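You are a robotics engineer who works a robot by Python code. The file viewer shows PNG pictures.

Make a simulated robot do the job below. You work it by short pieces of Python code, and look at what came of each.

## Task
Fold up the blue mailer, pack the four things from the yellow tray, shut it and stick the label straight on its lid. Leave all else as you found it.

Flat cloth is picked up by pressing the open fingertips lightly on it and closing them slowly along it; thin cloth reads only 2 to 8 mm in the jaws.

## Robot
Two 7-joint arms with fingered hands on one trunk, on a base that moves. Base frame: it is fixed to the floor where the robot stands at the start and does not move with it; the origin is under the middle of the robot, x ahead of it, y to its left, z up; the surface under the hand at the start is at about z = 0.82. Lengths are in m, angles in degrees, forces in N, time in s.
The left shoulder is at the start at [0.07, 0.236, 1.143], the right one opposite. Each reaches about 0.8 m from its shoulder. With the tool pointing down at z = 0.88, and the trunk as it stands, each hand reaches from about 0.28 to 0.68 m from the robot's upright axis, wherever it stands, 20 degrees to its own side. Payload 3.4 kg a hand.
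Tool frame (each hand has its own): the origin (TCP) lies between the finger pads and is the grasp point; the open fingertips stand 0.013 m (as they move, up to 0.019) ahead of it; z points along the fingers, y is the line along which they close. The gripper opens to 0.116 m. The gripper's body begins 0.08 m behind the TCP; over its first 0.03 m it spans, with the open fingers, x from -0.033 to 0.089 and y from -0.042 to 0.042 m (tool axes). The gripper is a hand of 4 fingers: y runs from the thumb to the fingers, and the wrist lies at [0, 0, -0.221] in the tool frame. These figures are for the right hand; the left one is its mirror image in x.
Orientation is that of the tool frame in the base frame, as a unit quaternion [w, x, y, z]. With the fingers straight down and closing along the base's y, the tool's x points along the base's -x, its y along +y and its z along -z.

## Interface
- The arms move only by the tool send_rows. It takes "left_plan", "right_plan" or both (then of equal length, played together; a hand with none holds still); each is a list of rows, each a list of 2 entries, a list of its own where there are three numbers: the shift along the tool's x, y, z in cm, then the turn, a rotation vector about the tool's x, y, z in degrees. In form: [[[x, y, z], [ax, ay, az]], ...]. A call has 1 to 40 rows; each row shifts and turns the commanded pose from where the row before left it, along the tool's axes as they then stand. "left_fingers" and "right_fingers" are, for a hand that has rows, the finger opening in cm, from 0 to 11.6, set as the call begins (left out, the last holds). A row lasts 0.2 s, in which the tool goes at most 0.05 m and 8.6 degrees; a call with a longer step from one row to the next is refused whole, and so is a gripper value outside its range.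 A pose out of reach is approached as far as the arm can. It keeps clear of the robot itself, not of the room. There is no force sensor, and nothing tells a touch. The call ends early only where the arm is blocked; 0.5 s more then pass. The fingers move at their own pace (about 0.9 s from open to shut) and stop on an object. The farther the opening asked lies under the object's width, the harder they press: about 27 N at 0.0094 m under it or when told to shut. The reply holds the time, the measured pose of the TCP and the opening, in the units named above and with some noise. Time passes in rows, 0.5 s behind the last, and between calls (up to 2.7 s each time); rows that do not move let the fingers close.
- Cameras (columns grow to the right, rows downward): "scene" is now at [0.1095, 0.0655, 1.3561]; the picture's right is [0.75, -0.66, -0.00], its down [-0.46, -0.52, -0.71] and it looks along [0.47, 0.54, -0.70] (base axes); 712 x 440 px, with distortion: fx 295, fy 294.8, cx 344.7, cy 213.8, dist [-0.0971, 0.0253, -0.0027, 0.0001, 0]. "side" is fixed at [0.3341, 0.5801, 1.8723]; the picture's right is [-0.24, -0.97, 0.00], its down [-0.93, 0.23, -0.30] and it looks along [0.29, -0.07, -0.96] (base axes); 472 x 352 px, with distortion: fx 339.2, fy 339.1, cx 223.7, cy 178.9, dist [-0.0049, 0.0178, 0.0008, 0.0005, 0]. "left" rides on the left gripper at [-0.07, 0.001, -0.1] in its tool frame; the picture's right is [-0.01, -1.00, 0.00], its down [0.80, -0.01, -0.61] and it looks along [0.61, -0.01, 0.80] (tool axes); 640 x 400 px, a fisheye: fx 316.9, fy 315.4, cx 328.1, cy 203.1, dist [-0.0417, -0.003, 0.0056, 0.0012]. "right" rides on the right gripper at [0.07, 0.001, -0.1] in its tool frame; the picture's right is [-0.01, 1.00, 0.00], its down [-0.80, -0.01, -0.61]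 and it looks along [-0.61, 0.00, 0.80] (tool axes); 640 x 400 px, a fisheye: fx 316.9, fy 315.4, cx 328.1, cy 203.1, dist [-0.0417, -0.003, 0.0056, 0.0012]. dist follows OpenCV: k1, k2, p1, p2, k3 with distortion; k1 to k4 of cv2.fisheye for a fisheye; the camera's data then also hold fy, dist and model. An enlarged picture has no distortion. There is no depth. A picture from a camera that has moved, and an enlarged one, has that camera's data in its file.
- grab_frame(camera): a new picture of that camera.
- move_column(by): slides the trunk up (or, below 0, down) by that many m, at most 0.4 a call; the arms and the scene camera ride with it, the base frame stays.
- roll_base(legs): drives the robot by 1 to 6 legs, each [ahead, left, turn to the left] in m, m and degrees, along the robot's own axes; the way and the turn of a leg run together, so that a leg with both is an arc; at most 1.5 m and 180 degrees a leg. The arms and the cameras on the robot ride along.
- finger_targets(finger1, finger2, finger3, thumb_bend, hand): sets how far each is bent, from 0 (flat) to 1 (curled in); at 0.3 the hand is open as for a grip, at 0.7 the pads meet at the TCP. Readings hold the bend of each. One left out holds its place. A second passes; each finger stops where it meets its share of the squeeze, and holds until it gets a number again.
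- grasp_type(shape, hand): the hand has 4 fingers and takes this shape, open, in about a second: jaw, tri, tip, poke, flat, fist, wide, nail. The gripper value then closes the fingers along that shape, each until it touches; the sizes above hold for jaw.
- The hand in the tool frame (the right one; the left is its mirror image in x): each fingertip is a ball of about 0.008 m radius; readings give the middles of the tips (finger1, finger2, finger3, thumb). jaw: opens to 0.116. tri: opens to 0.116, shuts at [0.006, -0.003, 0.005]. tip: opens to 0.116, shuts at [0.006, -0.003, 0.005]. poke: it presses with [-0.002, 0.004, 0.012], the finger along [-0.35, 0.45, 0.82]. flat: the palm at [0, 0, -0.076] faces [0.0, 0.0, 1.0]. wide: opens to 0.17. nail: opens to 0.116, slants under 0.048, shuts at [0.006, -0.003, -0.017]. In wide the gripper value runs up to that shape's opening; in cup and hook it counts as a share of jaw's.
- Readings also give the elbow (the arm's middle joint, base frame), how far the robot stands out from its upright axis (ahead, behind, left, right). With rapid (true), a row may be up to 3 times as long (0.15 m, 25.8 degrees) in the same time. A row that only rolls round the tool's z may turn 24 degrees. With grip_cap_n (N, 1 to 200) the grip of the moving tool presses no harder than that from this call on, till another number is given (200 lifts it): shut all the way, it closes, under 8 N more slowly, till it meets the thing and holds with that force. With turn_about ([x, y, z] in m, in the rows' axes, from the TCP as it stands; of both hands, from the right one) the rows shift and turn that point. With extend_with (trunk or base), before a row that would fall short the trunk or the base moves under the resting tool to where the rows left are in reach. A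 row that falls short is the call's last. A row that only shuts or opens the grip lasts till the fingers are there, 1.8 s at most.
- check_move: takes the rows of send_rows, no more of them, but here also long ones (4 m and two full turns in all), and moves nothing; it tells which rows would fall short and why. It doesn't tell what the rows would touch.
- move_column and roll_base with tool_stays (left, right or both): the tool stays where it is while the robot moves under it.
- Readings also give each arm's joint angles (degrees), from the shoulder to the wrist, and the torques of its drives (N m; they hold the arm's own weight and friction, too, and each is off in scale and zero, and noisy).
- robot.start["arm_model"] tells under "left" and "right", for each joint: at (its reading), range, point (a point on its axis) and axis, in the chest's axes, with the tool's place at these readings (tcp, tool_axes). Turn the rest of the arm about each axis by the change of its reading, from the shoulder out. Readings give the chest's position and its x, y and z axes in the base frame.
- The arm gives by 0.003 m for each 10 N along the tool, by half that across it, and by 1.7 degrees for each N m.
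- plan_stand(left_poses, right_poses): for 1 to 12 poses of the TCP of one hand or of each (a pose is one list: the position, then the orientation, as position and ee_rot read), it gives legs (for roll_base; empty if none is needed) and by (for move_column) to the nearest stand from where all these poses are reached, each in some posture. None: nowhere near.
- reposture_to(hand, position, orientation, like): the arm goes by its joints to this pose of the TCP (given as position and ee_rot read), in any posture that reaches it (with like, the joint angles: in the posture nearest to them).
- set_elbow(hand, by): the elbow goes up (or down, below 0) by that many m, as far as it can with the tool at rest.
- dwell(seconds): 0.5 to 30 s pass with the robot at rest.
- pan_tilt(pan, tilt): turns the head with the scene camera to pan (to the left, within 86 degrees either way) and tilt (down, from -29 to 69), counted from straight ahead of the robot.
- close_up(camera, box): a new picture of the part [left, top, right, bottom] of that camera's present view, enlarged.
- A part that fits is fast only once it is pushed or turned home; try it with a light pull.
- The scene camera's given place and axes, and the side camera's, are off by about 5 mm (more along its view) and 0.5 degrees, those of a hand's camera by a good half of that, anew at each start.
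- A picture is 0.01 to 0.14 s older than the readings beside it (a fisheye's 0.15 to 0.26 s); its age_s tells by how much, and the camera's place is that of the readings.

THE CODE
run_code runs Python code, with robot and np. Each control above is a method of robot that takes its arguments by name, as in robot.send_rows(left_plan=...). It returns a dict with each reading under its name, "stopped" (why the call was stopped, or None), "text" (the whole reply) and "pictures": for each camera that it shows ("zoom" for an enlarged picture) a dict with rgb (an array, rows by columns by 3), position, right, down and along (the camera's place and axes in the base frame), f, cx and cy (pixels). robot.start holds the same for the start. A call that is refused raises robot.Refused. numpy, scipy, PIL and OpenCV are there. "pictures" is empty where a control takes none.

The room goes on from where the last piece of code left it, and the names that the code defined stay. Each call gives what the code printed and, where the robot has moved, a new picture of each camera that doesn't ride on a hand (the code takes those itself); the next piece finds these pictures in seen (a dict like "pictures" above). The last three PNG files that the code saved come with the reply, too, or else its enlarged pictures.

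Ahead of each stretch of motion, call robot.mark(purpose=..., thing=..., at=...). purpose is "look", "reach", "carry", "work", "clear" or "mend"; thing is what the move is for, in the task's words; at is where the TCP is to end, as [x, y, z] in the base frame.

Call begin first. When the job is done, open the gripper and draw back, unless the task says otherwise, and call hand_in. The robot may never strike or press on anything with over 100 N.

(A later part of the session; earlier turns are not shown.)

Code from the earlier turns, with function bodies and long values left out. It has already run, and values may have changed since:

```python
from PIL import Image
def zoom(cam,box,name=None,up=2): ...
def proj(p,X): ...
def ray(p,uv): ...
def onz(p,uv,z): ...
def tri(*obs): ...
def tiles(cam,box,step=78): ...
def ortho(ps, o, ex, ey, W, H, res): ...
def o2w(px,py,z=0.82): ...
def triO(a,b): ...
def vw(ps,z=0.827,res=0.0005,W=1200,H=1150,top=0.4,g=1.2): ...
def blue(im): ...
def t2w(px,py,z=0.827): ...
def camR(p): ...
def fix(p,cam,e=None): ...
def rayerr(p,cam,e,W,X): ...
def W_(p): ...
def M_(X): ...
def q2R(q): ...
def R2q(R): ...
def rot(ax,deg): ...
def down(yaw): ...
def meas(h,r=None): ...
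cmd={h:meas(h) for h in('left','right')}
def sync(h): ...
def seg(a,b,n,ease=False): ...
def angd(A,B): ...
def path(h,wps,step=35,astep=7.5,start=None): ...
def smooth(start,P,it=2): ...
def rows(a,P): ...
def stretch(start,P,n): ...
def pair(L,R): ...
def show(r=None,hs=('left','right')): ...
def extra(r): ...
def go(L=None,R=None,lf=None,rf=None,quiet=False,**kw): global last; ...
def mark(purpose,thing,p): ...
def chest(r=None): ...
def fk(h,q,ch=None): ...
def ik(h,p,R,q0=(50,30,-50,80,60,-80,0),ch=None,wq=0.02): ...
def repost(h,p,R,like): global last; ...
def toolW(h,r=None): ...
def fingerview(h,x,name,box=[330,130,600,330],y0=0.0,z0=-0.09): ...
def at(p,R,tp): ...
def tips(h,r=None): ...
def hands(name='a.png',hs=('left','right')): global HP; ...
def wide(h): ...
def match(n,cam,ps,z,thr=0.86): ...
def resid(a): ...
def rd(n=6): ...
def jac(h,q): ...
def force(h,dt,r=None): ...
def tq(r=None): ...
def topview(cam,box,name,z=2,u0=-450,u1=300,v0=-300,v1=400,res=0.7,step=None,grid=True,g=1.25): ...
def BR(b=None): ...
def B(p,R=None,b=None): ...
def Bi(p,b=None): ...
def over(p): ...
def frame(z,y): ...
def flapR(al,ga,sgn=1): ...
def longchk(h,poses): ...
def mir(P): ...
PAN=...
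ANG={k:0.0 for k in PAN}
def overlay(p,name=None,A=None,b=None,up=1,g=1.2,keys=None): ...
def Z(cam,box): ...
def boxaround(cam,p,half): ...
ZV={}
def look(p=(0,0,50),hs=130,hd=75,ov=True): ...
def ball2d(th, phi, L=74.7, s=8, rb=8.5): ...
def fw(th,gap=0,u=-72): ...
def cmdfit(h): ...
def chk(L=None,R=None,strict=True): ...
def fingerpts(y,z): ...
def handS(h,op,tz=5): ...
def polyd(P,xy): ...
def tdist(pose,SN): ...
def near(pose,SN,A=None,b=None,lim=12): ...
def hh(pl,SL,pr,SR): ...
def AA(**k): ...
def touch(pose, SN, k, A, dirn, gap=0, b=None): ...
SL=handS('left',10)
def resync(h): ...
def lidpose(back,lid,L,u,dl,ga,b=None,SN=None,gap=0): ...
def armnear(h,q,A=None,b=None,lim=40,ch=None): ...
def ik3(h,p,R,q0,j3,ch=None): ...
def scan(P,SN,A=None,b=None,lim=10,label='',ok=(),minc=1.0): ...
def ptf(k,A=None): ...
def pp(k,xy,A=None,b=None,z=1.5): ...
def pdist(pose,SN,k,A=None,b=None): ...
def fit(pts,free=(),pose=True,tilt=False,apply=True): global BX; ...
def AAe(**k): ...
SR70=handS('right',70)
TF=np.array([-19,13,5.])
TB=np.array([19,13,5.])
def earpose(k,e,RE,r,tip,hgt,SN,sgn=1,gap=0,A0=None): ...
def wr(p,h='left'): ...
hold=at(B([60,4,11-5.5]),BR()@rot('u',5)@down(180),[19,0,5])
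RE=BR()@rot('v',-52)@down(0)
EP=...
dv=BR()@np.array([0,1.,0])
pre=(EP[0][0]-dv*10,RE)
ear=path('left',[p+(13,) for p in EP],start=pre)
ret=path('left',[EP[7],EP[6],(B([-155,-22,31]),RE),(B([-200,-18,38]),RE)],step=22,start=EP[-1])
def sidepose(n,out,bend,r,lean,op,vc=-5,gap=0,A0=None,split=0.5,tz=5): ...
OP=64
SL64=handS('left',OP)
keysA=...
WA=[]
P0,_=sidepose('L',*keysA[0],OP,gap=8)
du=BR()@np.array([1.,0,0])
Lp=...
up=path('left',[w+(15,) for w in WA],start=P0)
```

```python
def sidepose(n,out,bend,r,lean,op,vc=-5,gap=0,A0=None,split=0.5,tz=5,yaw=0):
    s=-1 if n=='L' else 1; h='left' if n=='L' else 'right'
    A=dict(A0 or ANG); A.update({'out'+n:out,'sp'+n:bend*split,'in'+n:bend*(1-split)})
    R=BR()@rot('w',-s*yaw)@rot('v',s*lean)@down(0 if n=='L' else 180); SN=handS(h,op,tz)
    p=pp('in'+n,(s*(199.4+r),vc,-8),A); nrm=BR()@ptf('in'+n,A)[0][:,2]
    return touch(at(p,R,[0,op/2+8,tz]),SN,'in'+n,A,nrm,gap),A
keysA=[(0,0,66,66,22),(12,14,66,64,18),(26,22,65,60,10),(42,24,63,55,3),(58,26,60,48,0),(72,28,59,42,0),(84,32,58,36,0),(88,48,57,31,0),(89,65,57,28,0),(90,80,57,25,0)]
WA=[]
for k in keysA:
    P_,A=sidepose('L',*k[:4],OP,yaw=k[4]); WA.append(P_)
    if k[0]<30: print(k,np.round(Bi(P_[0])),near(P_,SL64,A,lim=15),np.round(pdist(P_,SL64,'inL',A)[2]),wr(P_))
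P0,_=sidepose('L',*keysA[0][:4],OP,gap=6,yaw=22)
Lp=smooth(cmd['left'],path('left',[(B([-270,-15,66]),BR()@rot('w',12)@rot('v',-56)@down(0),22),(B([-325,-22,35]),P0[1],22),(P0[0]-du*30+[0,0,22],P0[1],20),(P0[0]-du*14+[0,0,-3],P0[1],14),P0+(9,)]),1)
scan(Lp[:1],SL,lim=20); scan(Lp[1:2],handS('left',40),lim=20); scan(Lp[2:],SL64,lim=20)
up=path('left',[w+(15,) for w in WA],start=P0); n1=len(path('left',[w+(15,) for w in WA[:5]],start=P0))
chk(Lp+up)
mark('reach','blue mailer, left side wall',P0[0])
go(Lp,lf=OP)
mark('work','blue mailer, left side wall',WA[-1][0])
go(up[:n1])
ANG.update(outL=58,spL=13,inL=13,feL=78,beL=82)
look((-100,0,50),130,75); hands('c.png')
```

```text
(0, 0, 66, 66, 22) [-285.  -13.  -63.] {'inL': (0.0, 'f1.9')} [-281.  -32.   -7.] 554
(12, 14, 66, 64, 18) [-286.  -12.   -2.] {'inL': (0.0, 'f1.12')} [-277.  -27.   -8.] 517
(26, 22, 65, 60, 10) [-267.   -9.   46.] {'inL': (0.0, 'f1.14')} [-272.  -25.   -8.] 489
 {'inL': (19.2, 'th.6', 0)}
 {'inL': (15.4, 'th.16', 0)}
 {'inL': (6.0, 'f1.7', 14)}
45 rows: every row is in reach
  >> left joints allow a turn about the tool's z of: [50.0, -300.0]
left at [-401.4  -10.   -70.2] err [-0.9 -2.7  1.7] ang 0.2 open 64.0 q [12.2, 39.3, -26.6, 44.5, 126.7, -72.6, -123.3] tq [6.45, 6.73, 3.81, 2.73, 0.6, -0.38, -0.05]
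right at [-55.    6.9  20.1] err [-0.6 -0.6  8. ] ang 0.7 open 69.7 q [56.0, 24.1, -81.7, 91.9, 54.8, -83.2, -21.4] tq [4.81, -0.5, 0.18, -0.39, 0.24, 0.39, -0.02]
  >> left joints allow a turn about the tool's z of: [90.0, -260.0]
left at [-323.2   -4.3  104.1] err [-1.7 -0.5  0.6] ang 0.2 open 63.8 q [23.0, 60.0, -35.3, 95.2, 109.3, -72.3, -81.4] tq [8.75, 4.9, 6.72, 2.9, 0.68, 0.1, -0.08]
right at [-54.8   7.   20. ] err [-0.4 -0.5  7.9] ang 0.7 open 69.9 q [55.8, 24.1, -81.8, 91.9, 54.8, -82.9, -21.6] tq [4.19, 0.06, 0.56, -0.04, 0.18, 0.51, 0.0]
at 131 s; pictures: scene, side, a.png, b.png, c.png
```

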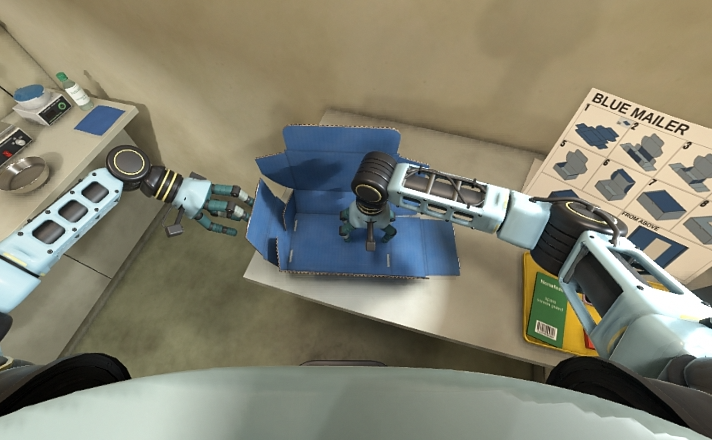

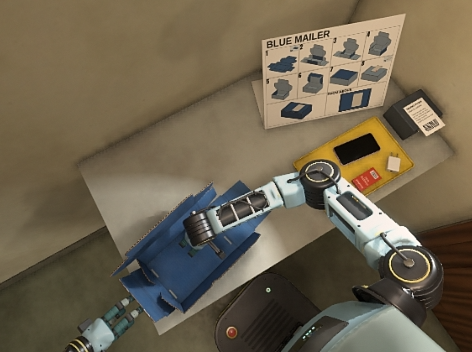

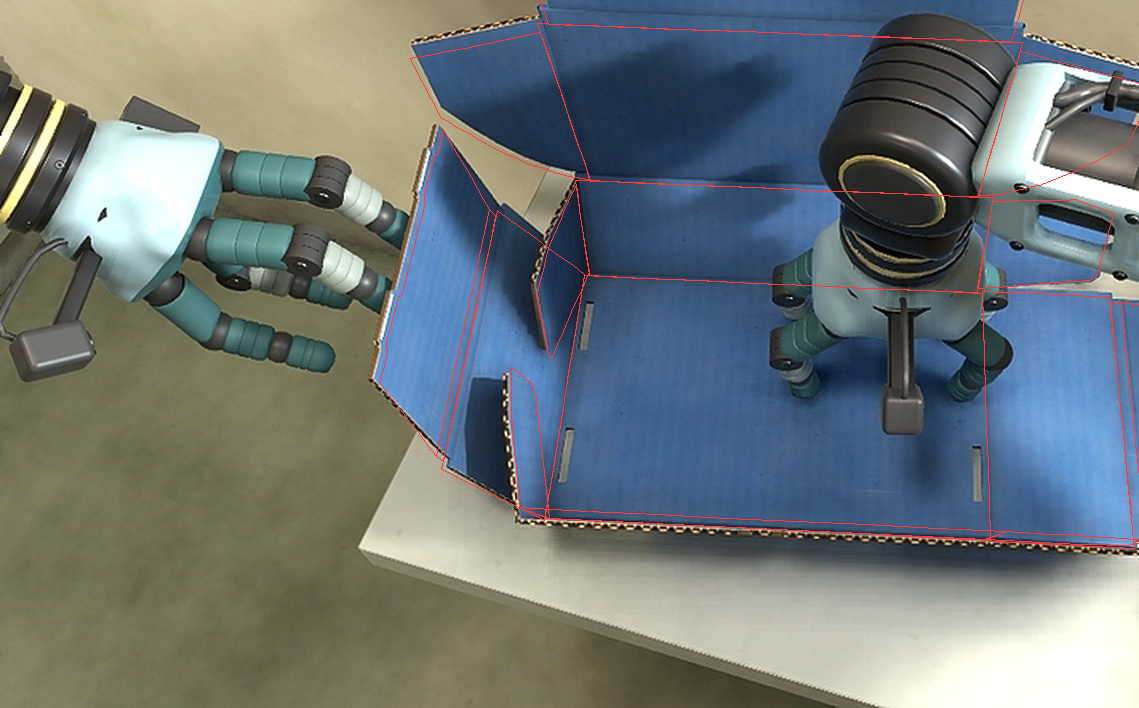

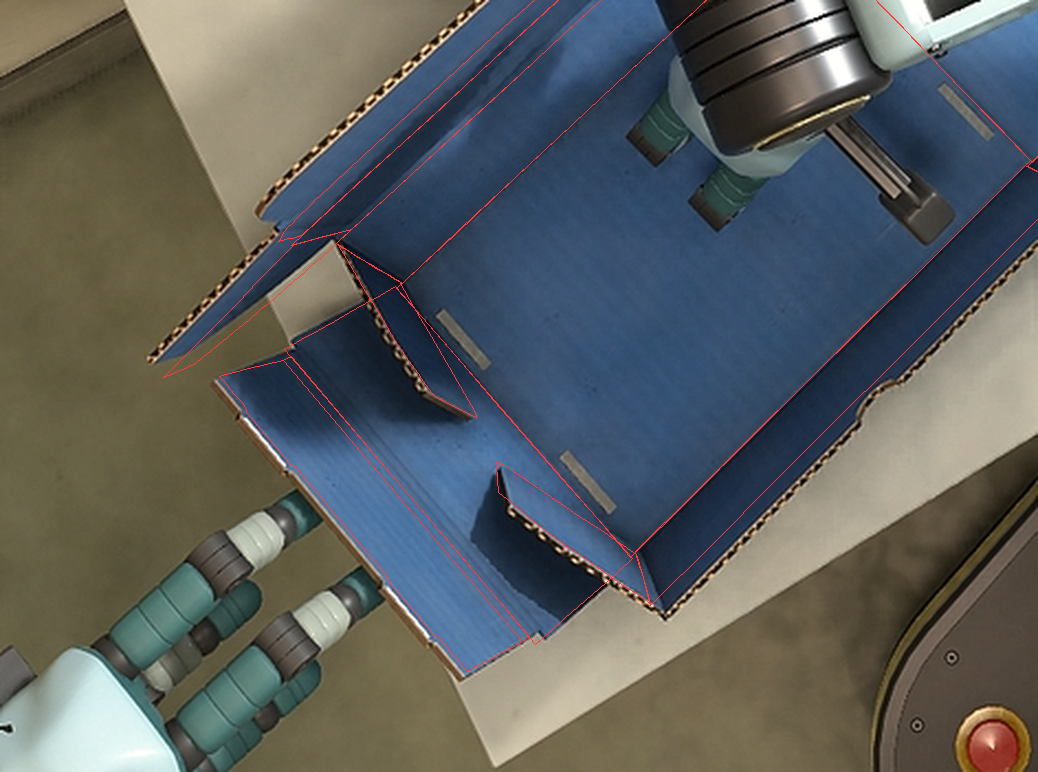

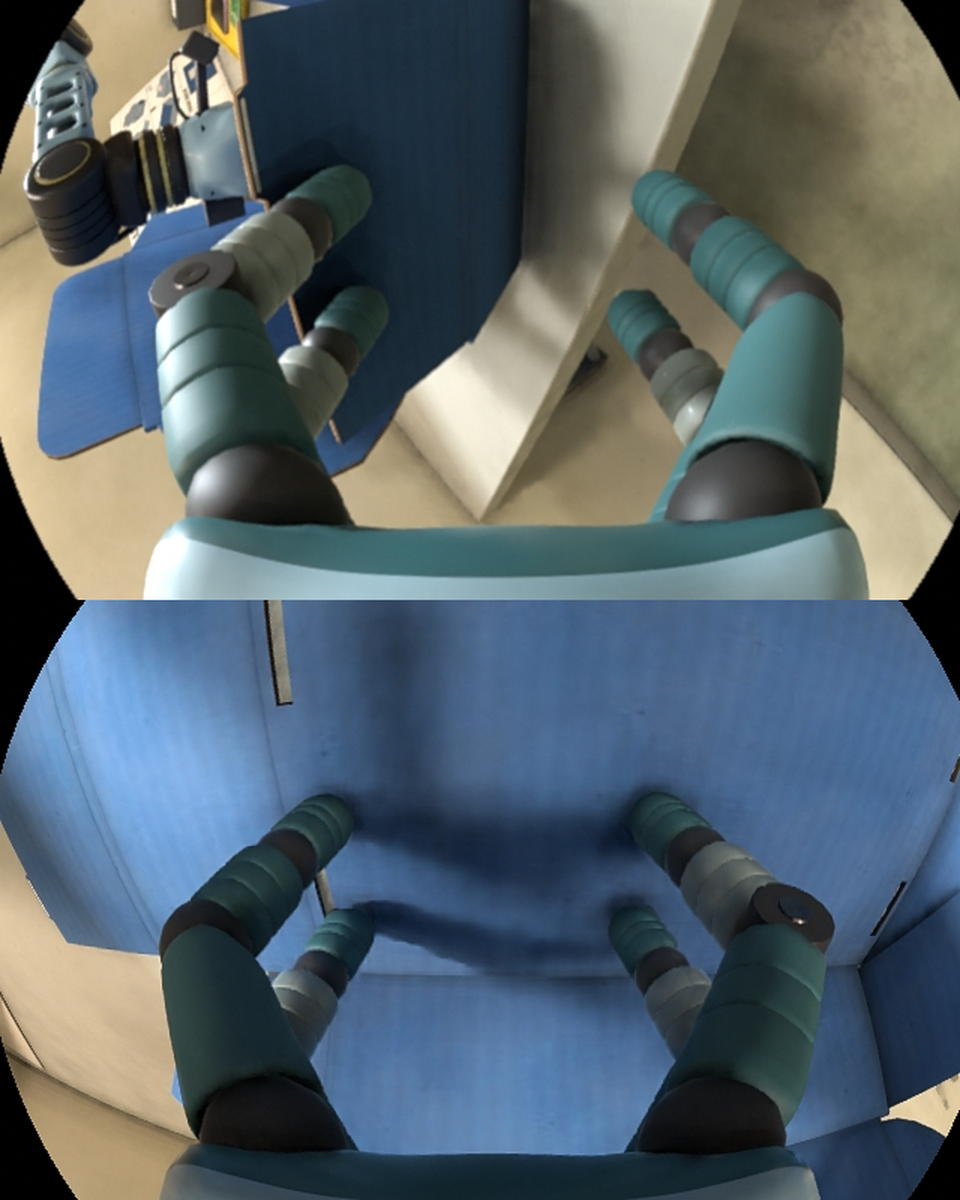

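```python
n2=len(path('left',[w+(15,) for w in WA[:8]],start=P0))
go(up[n1:n2])
ANG.update(outL=88,spL=24,inL=24,feL=90,beL=90,front=68,back=75)
look((-80,0,60),110,65); hands('c.png')
```

```text
>> left joints allow a turn about the tool's z of: [120.0, -220.0]
left at [-239.2  -10.1  113.8] err [-3.  -1.6  1.3] ang 0.3 open 63.7 q [36.9, 51.3, -48.3, 109.0, 83.7, -75.2, -50.4] tq [9.28, 1.71, 5.69, 2.79, 0.15, 0.42, -0.1]
right at [-55.1   7.   20. ] err [-0.6 -0.5  7.9] ang 0.5 open 70.1 q [56.0, 24.0, -81.8, 91.9, 54.7, -83.3, -21.4] tq [4.43, -0.77, 0.37, -0.39, 0.26, 0.53, 0.04]
at 133 s; pictures: scene, side, a.png, b.png, c.png
```

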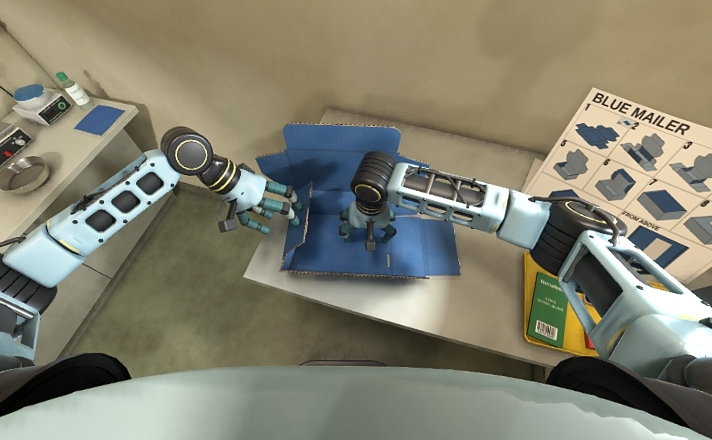

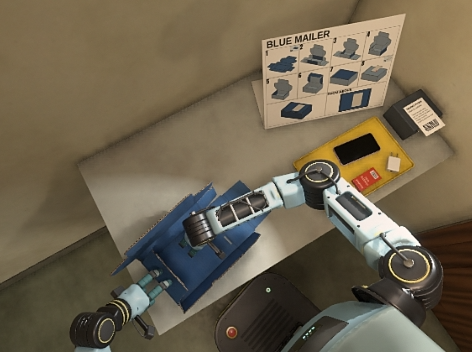

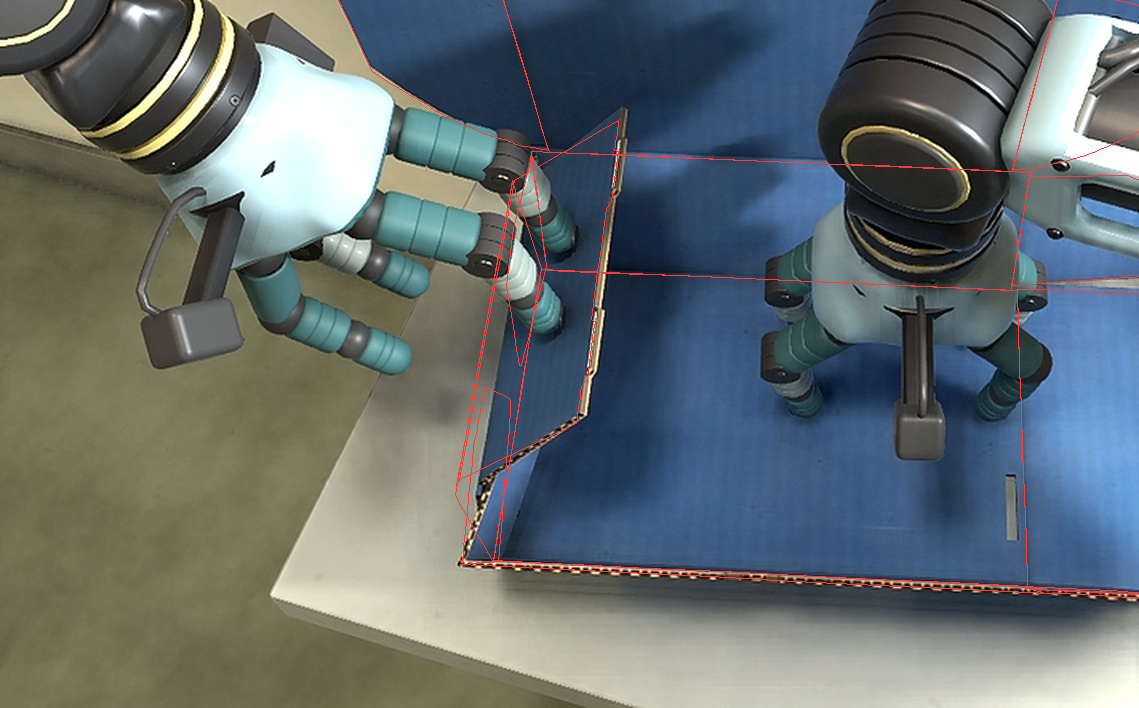

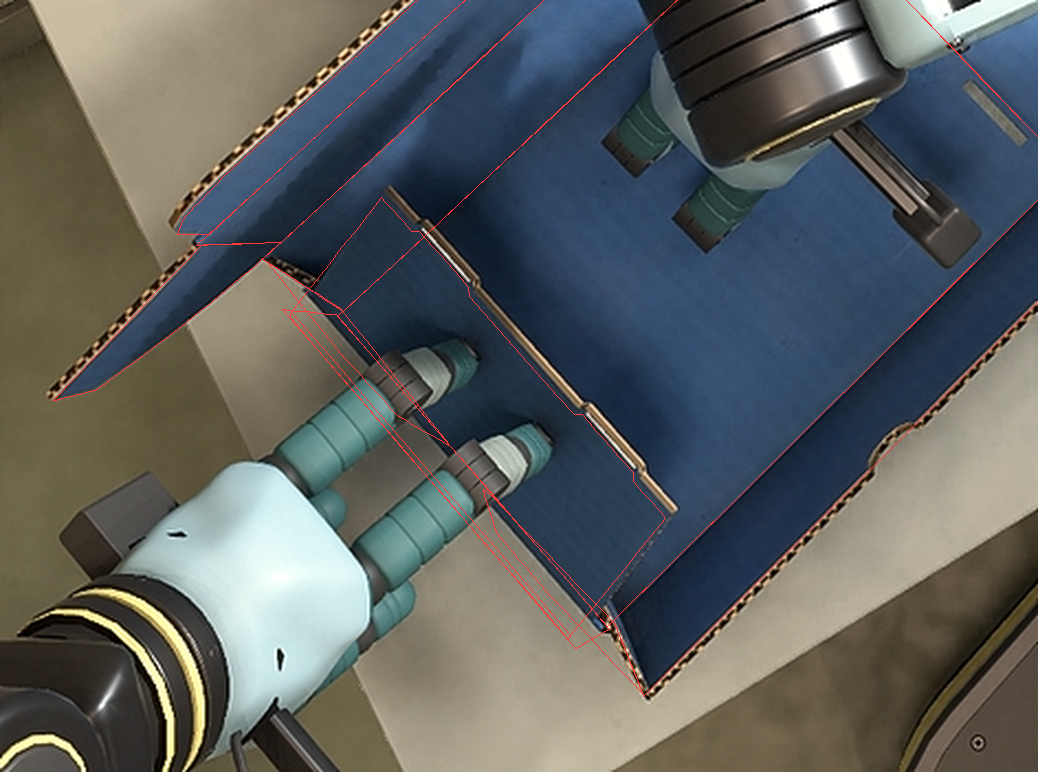

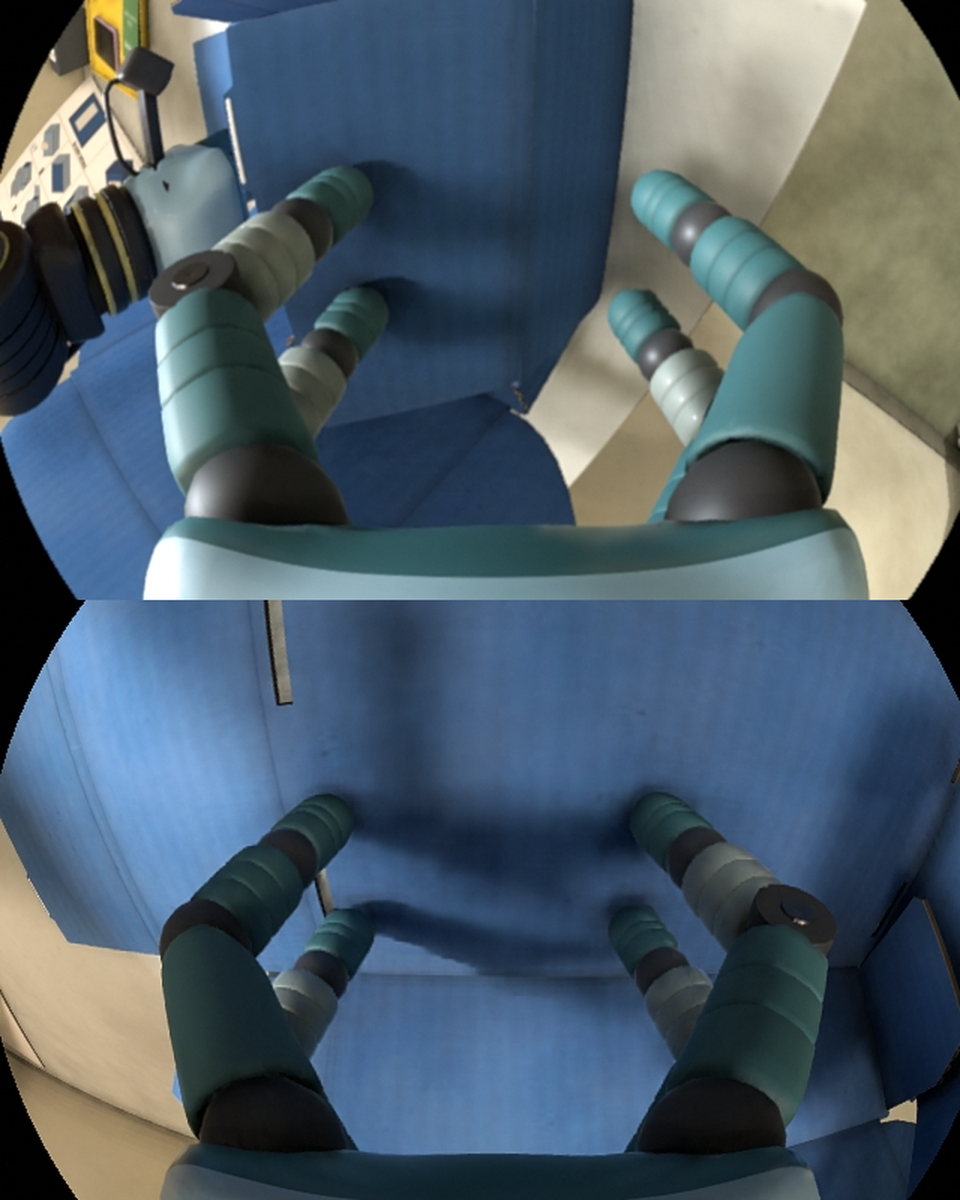

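```python
import inspect
look((-60,0,50),ov=False)
hands('c.png')
show(); print(cmd['left'][0],cmd['right'][0]); 
print(len(WA), n2, len(up))
```

```text
left at [-239.2  -10.1  113.8] err [-3.  -1.6  1.3] ang 0.3 open 63.7 q [36.9, 51.3, -48.3, 109.0, 83.7, -75.2, -50.4] tq [9.28, 1.71, 5.69, 2.79, 0.15, 0.42, -0.1]
right at [-55.1   7.   20. ] err [-0.6 -0.5  7.9] ang 0.5 open 70.1 q [56.0, 24.0, -81.8, 91.9, 54.7, -83.3, -21.4] tq [4.43, -0.77, 0.37, -0.39, 0.26, 0.53, 0.04]
[-236.2182   -8.4859  112.5111] [-54.4659   7.465   12.1369]
10 24 28
at 133 s; pictures: a.png, b.png, c.png
```

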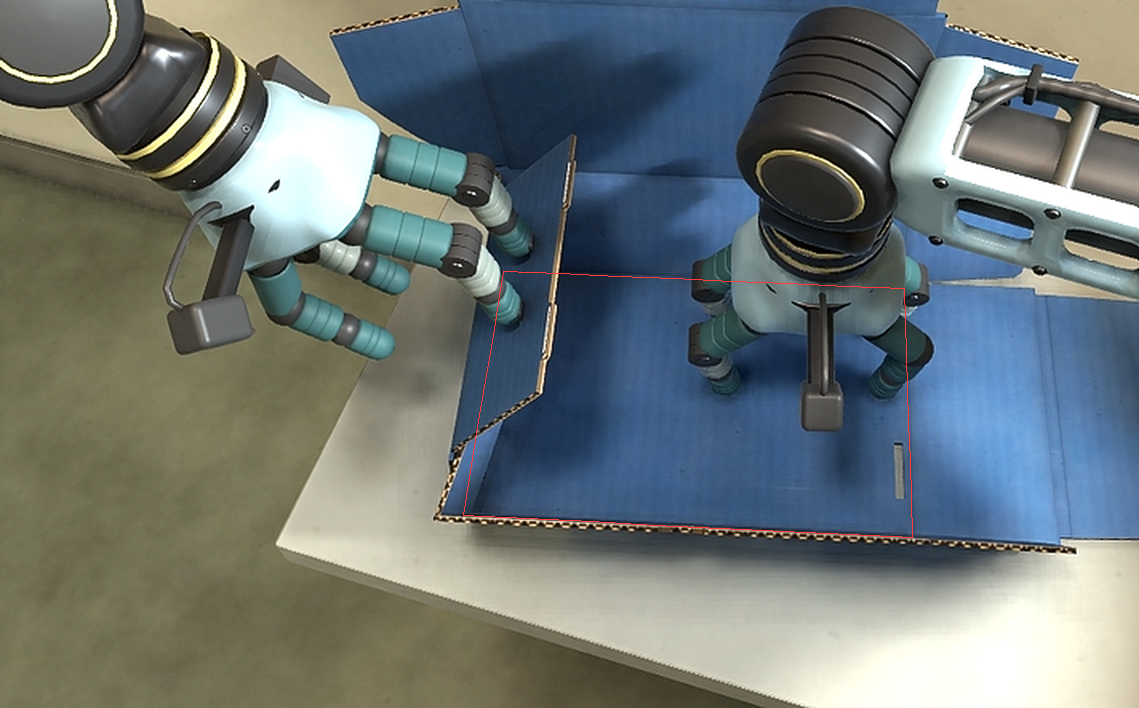

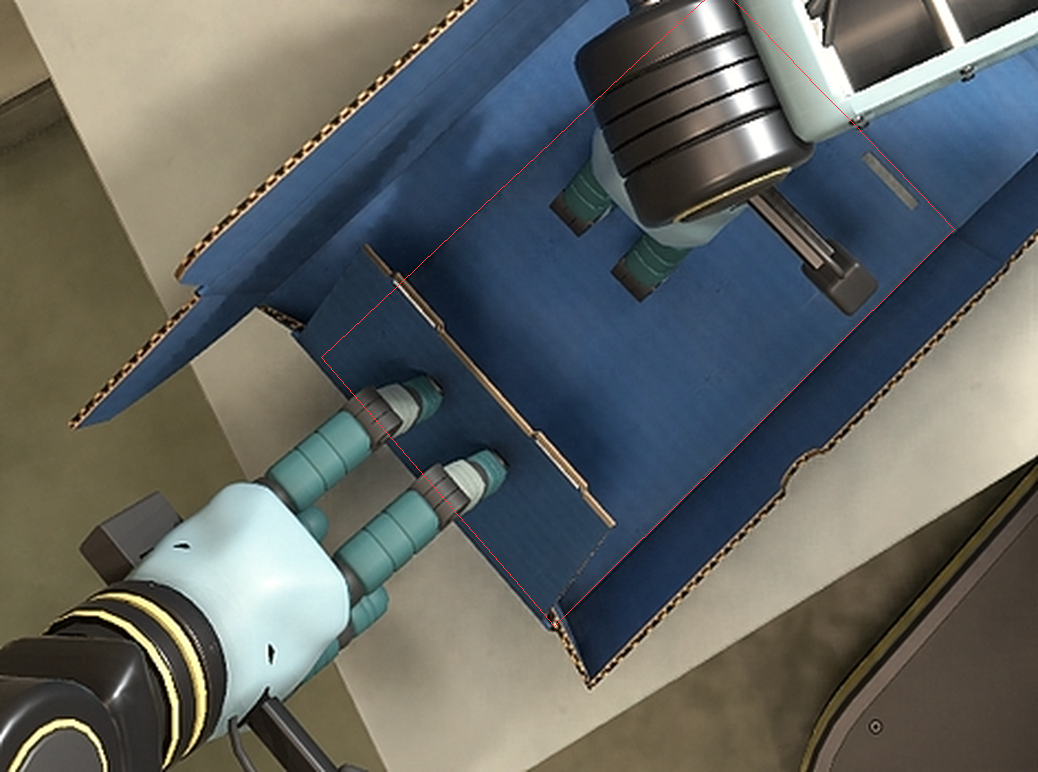

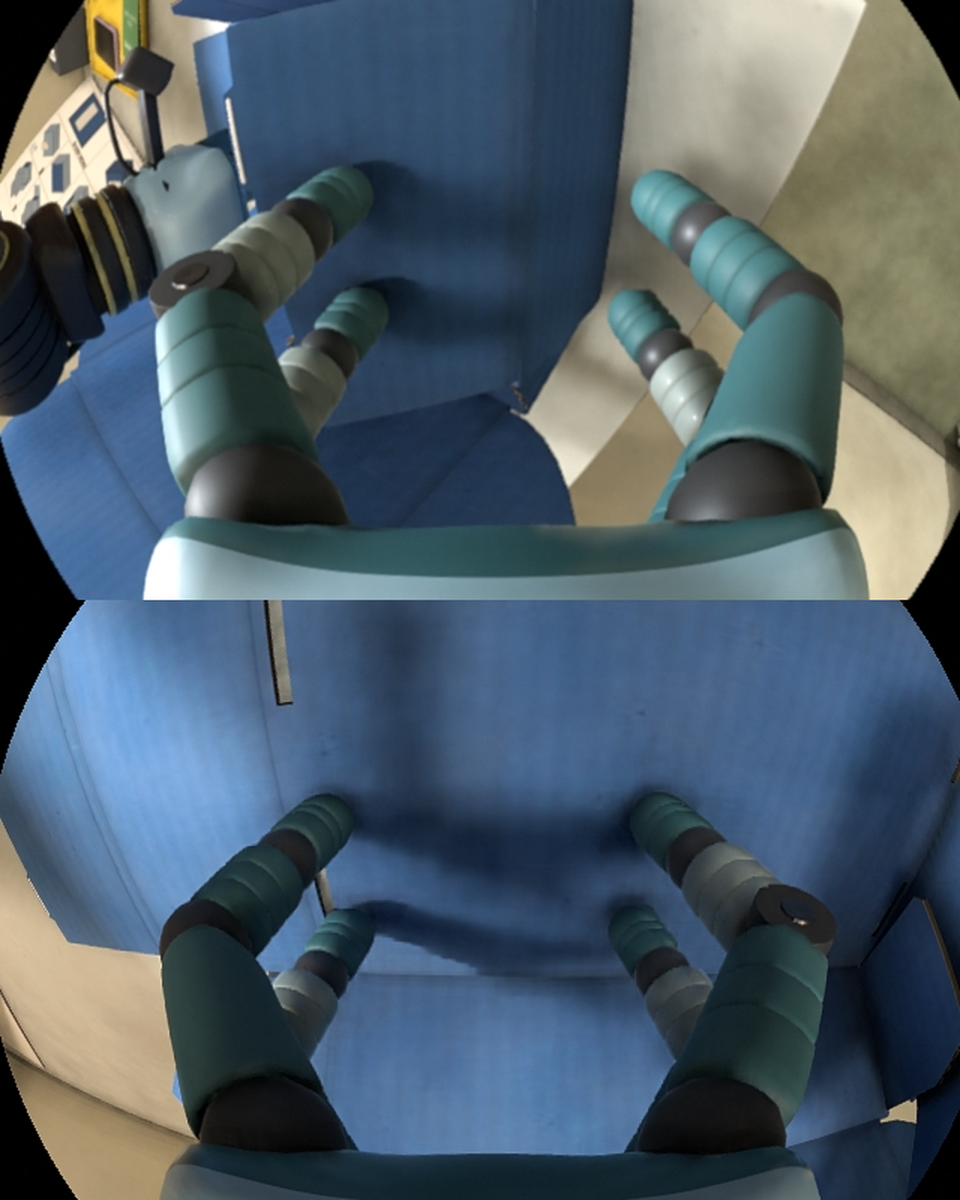

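```python
for i,w in enumerate(WA):
    p=w[0] if isinstance(w[0],tuple) else w
    print(i,np.round(Bi(p[0]),1),np.round(np.degrees(np.arcsin((BR().T@p[1])[0,2])),1), {k:round(float(w[1][k]),1) for k in('outL','spL','inL')} if isinstance(w[1],dict) else '')
print([np.round(Bi(p[0]),1) for p in up[n2-1:]])
print(PAN['inL'],PAN['spL'],PAN['outL'],PAN['feL'])
```

```text
0 [-284.7  -12.8  -63.4] 57.9 
1 [-285.8  -11.8   -2.2] 58.7 
2 [-267.1   -9.2   46.1] 58.5 
3 [-239.6   -6.4   80.3] 54.9 
4 [-206.    -5.   103.5] 48.0 
5 [-173.8   -5.   115.9] 42.0 
6 [-143.2   -5.   119.2] 36.0 
7 [-120.7   -5.   112.5] 31.0 
8 [-106.6   -5.   101.1] 28.0 
9 [-97.8  -5.   88.3] 25.0 
[array([-120.7,   -5. ,  112.5]), array([-113.6,   -5. ,  106.8]), array([-106.6,   -5. ,  101.1]), array([-102.2,   -5. ,   94.7]), array([-97.8,  -5. ,  88.3])]
('spL', (-199.4, 0), (0, 1, 0), [(-199.4, -73), (-272.2, -70.4), (-272.2, -55), (-275, -53), (-275, -28), (-272.2, -26), (-272.2, 26), (-275, 28), (-275, 53), (-272.2, 55), (-272.2, 70.4), (-199.4, 73)]) ('outL', (-193, 0), (0, 1, 0), [(-193, -73), (-199.4, -73), (-199.4, 73), (-193, 73)]) ('base', (-118, 0), (0, 1, 0), [(-118, -77), (-193, -77), (-193, 77), (-118, 77)]) ('front', (-115, 0), (0, 1, 0), [(-115, -79.5), (-183, -79.5), (-186.6, -83), (-186.6, -133), (-162, -145), (-115, -148)])
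at 133 s; pictures: none, as the robot has not moved
```

```python
def pinchpose(n,bend,r,h,out=90,vc=-5,split=0.5,sq=0,A0=None):
    s=-1 if n=='L' else 1
    A=dict(A0 or ANG); A.update({'out'+n:out,'sp'+n:bend*split,'in'+n:bend*(1-split)})
    pi=Bi(pp('in'+n,(s*(199.4+r),vc,-8),A)); po=Bi(pp('out'+n,(s*(118+h),vc,-8),A))
    d=pi-po; op=np.linalg.norm(d)-16; lean=np.degrees(np.arctan2(d[2],-s*d[0]))
    R=BR()@rot('v',s*lean)@down(0 if n=='L' else 180)
    return at(B((pi+po)/2),R,[0,0,5]),op,lean,A
for b,r,h in((80,30,50),(95,32,50),(110,33,48),(125,35,46),(140,37,44),(155,39,40),(170,41,36),(180,42,34)):
    p,op,lean,A=pinchpose('L',b,r,h)
    print(b,np.round(Bi(p[0]),1),'op %.1f lean %.1f'%(op,lean),near(p,handS('left',op),A,lim=10))
```

```text
80 [-110.4   -5.    77.1] op 44.8 lean 47.0 {'feL': (3.0, 'th.16'), 'beL': (3.1, 'f3.16'), 'outL': (-0.0, 'th.16'), 'inL': (-0.0, 'f1.16')}
95 [-107.1   -5.    73.5] op 43.1 lean 37.5 {'feL': (3.0, 'th.16'), 'beL': (3.1, 'f3.16'), 'outL': (-0.0, 'th.16'), 'inL': (0.0, 'f1.16')}
110 [-105.5   -5.    68. ] op 40.6 lean 30.0 {'feL': (3.0, 'th.16'), 'beL': (3.0, 'f3.16'), 'outL': (-0.0, 'f3.16'), 'inL': (0.0, 'f1.16')}
125 [-104.7   -5.    62. ] op 37.1 lean 21.7 {'feL': (3.0, 'th.16'), 'beL': (3.0, 'f3.16'), 'outL': (-0.0, 'th.16'), 'inL': (0.0, 'f1.16')}
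140 [-105.4   -5.    55.8] op 31.8 lean 13.2 {'feL': (3.0, 'th.16'), 'beL': (3.0, 'f3.16'), 'outL': (-0.0, 'th.16'), 'inL': (0.0, 'f1.16')}
155 [-107.7   -5.    49. ] op 25.2 lean 7.1 {'feL': (3.0, 'th.16'), 'beL': (3.0, 'f3.16'), 'outL': (-0.0, 'f3.16'), 'inL': (0.0, 'f2.16')}
170 [-111.5   -5.    42.9] op 16.4 lean 1.5 {'feL': (3.0, 'th.16'), 'beL': (3.0, 'f3.16'), 'outL': (-0.0, 'f3.16'), 'inL': (0.0, 'f2.16')}
180 [-114.6   -5.    40. ] op 9.4 lean -2.3 {'feL': (3.0, 'th.16'), 'beL': (3.0, 'f3.16'), 'outL': (-0.0, 'th.16'), 'inL': (0.0, 'f2.16')}
at 133 s; pictures: none, as the robot has not moved
```

```python
pA,AAa=sidepose('L',90,65,36,31,56)
pB,ABb=sidepose('L',90,85,33,31,56)
pC,ACc=sidepose('L',90,100,33,30,56)
print([np.round(Bi(p[0]),1) for p in (pA,pB,pC)])
P=path('left',[pA,pB,pC],step=9)
mark('work','inner wall of the mailer (left)',P[-1][0])
t0=tq()
go(P,None,lf=56)
print(force('left',tq()['left']-t0['left']))
look((-60,0,50),ov=False); hands('c.png')
```

```text
[array([-119.4,   -5. ,   91.5]), array([-115.1,   -5. ,   79.3]), array([-112.6,   -5. ,   70.6])]
  >> left joints allow a turn about the tool's z of: [120.0, -250.0]
left at [-226.9   -9.3   75.8] err [ 1.3 -0.4  5.2] ang 0.8 open 60.9 q [34.7, 48.2, -51.0, 105.2, 79.7, -71.8, -52.4] tq [5.69, 4.31, 2.57, 0.35, -1.38, -0.97, -0.09]
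right at [-54.5   6.8  19.9] err [ 0.  -0.6  7.8] ang 0.5 open 69.1 q [55.9, 24.0, -81.8, 91.8, 54.6, -83.1, -21.5] tq [4.72, -0.19, -0.06, -0.71, 0.39, 0.05, 0.02]
[ 4.5  0.5 10.1]
at 135 s; pictures: scene, side, a.png, b.png, c.png
```

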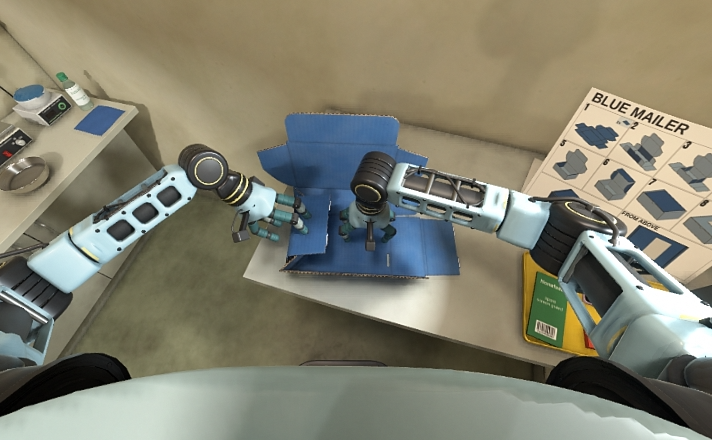

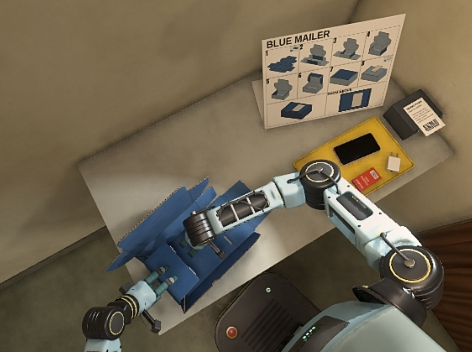

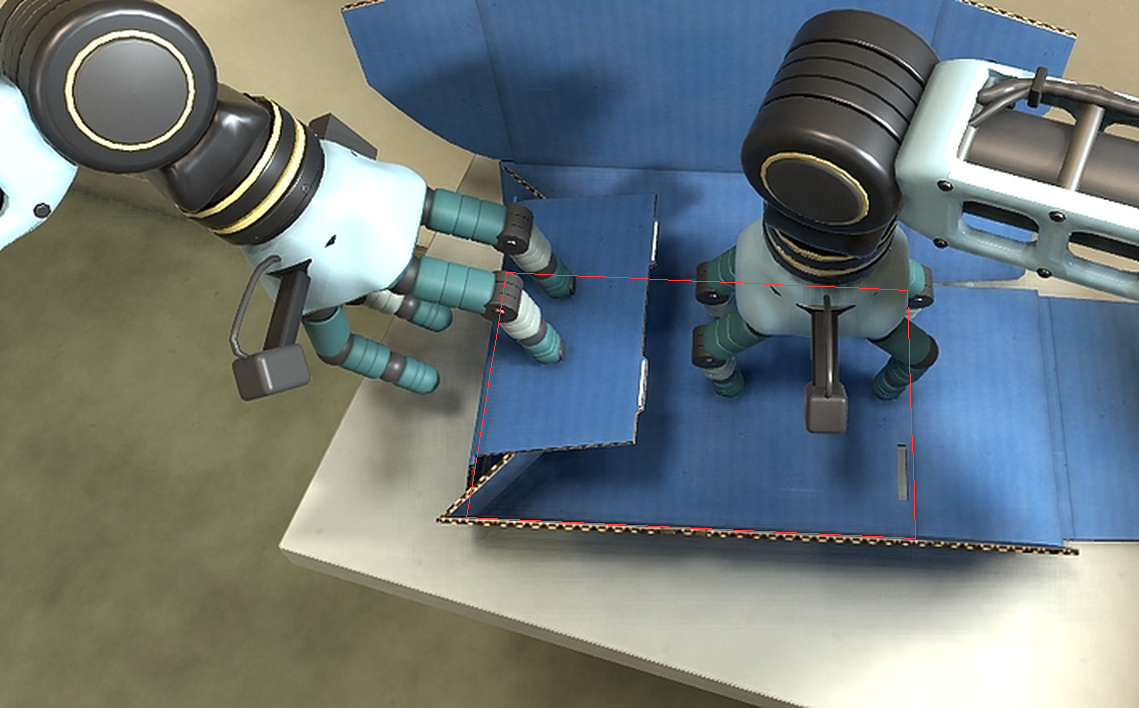

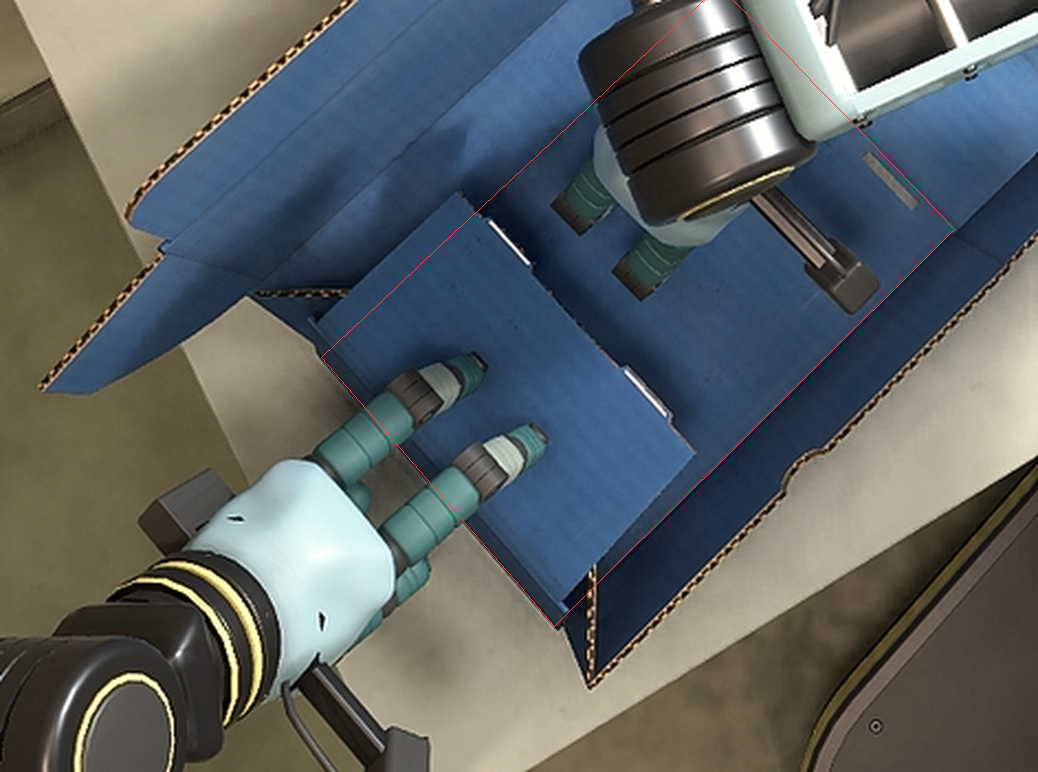

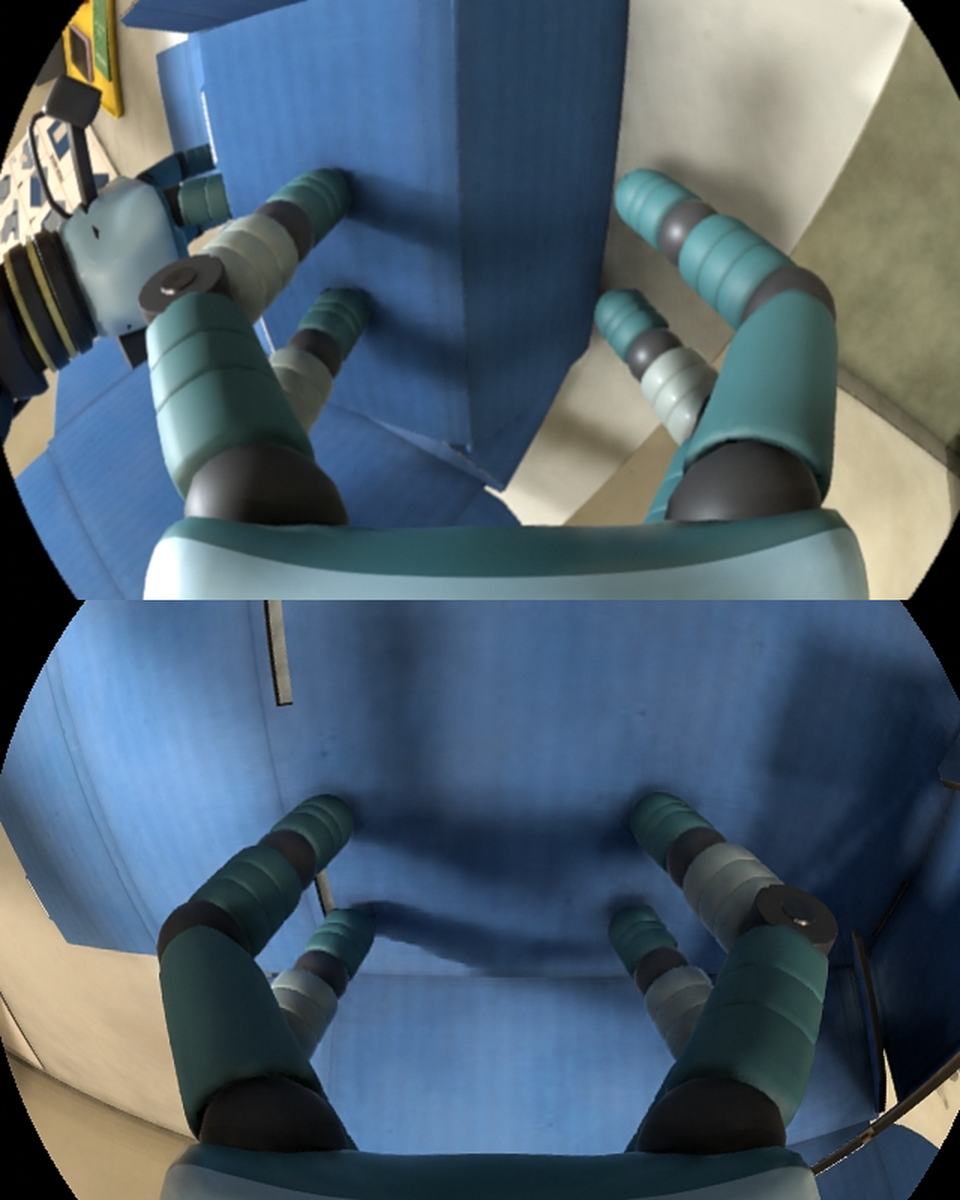

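```python
print(PAN['front'][3],PAN['back'][3],PAN['beL'][3],PAN['lid'][3],PAN['flL'][3],PAN['tuck'][3])
ANG.update(outL=100,spL=40,inL=40,feL=125,beL=125)
fit([('side','inL',(-272.2,70.4),(460,193)),('side','inL',(-272.2,-70.4),(696,453)),('side','outL',(-193,77),(310,322)),('side','outL',(-193,-77),(567,612)),
('side','back',(-115,151),(250,296)),('side','front',(-115,-150.7),(590,688)),('scene','inL',(-272.2,70.4),(657,194)),('scene','inL',(-272.2,-70.4),(636,443)),('scene','front',(-115,-150.7),(440,518)),('scene','back',(-115,151),(502,161)),
('side','flL',PAN['flL'][3][2],(42,388)),('scene','flL',PAN['flL'][3][2],(343,7))],free=['outL','inL','front','back','lid'],pose=False)
overlay(ZV['scene'],'a.png',up=1.6); overlay(ZV['side'],'b.png',up=2.2)
p=zoom('right',(480,150,640,400),'c.png',up=2)
```

```text
[(-115, -76), (115, -76), (115, -150.7), (-115, -150.7)] [(-115, 76), (115, 76), (115, 151.2), (-115, 151.2)] [(-115, 79.5), (-183, 79.5), (-186.6, 83), (-186.6, 133.5), (-162, 145.5), (-115, 148.5)] [(-106.7, 151.2), (106.7, 151.2), (106.7, 300), (-106.7, 300)] [(-106.7, 153), (-118, 156), (-137, 169), (-152, 186), (-172, 216), (-172, 270), (-106.7, 293)] [(-102, 300), (102, 300), (102, 346), (95, 362), (80, 368.7), (-80, 368.7), (-95, 362), (-102, 346), (-102, 300)]
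c [-115.4  -10.     0. ] psi -3.1 {'outL': 103.0, 'inL': 25.0, 'front': 67.8, 'back': 69.8, 'lid': 14.0} res [ 1.6  0.9  2.2  1.9  1.   1.5  1.3  0.9  1.5  3.  58.8 90.3]
at 135 s; pictures: a.png, b.png, c.png
```

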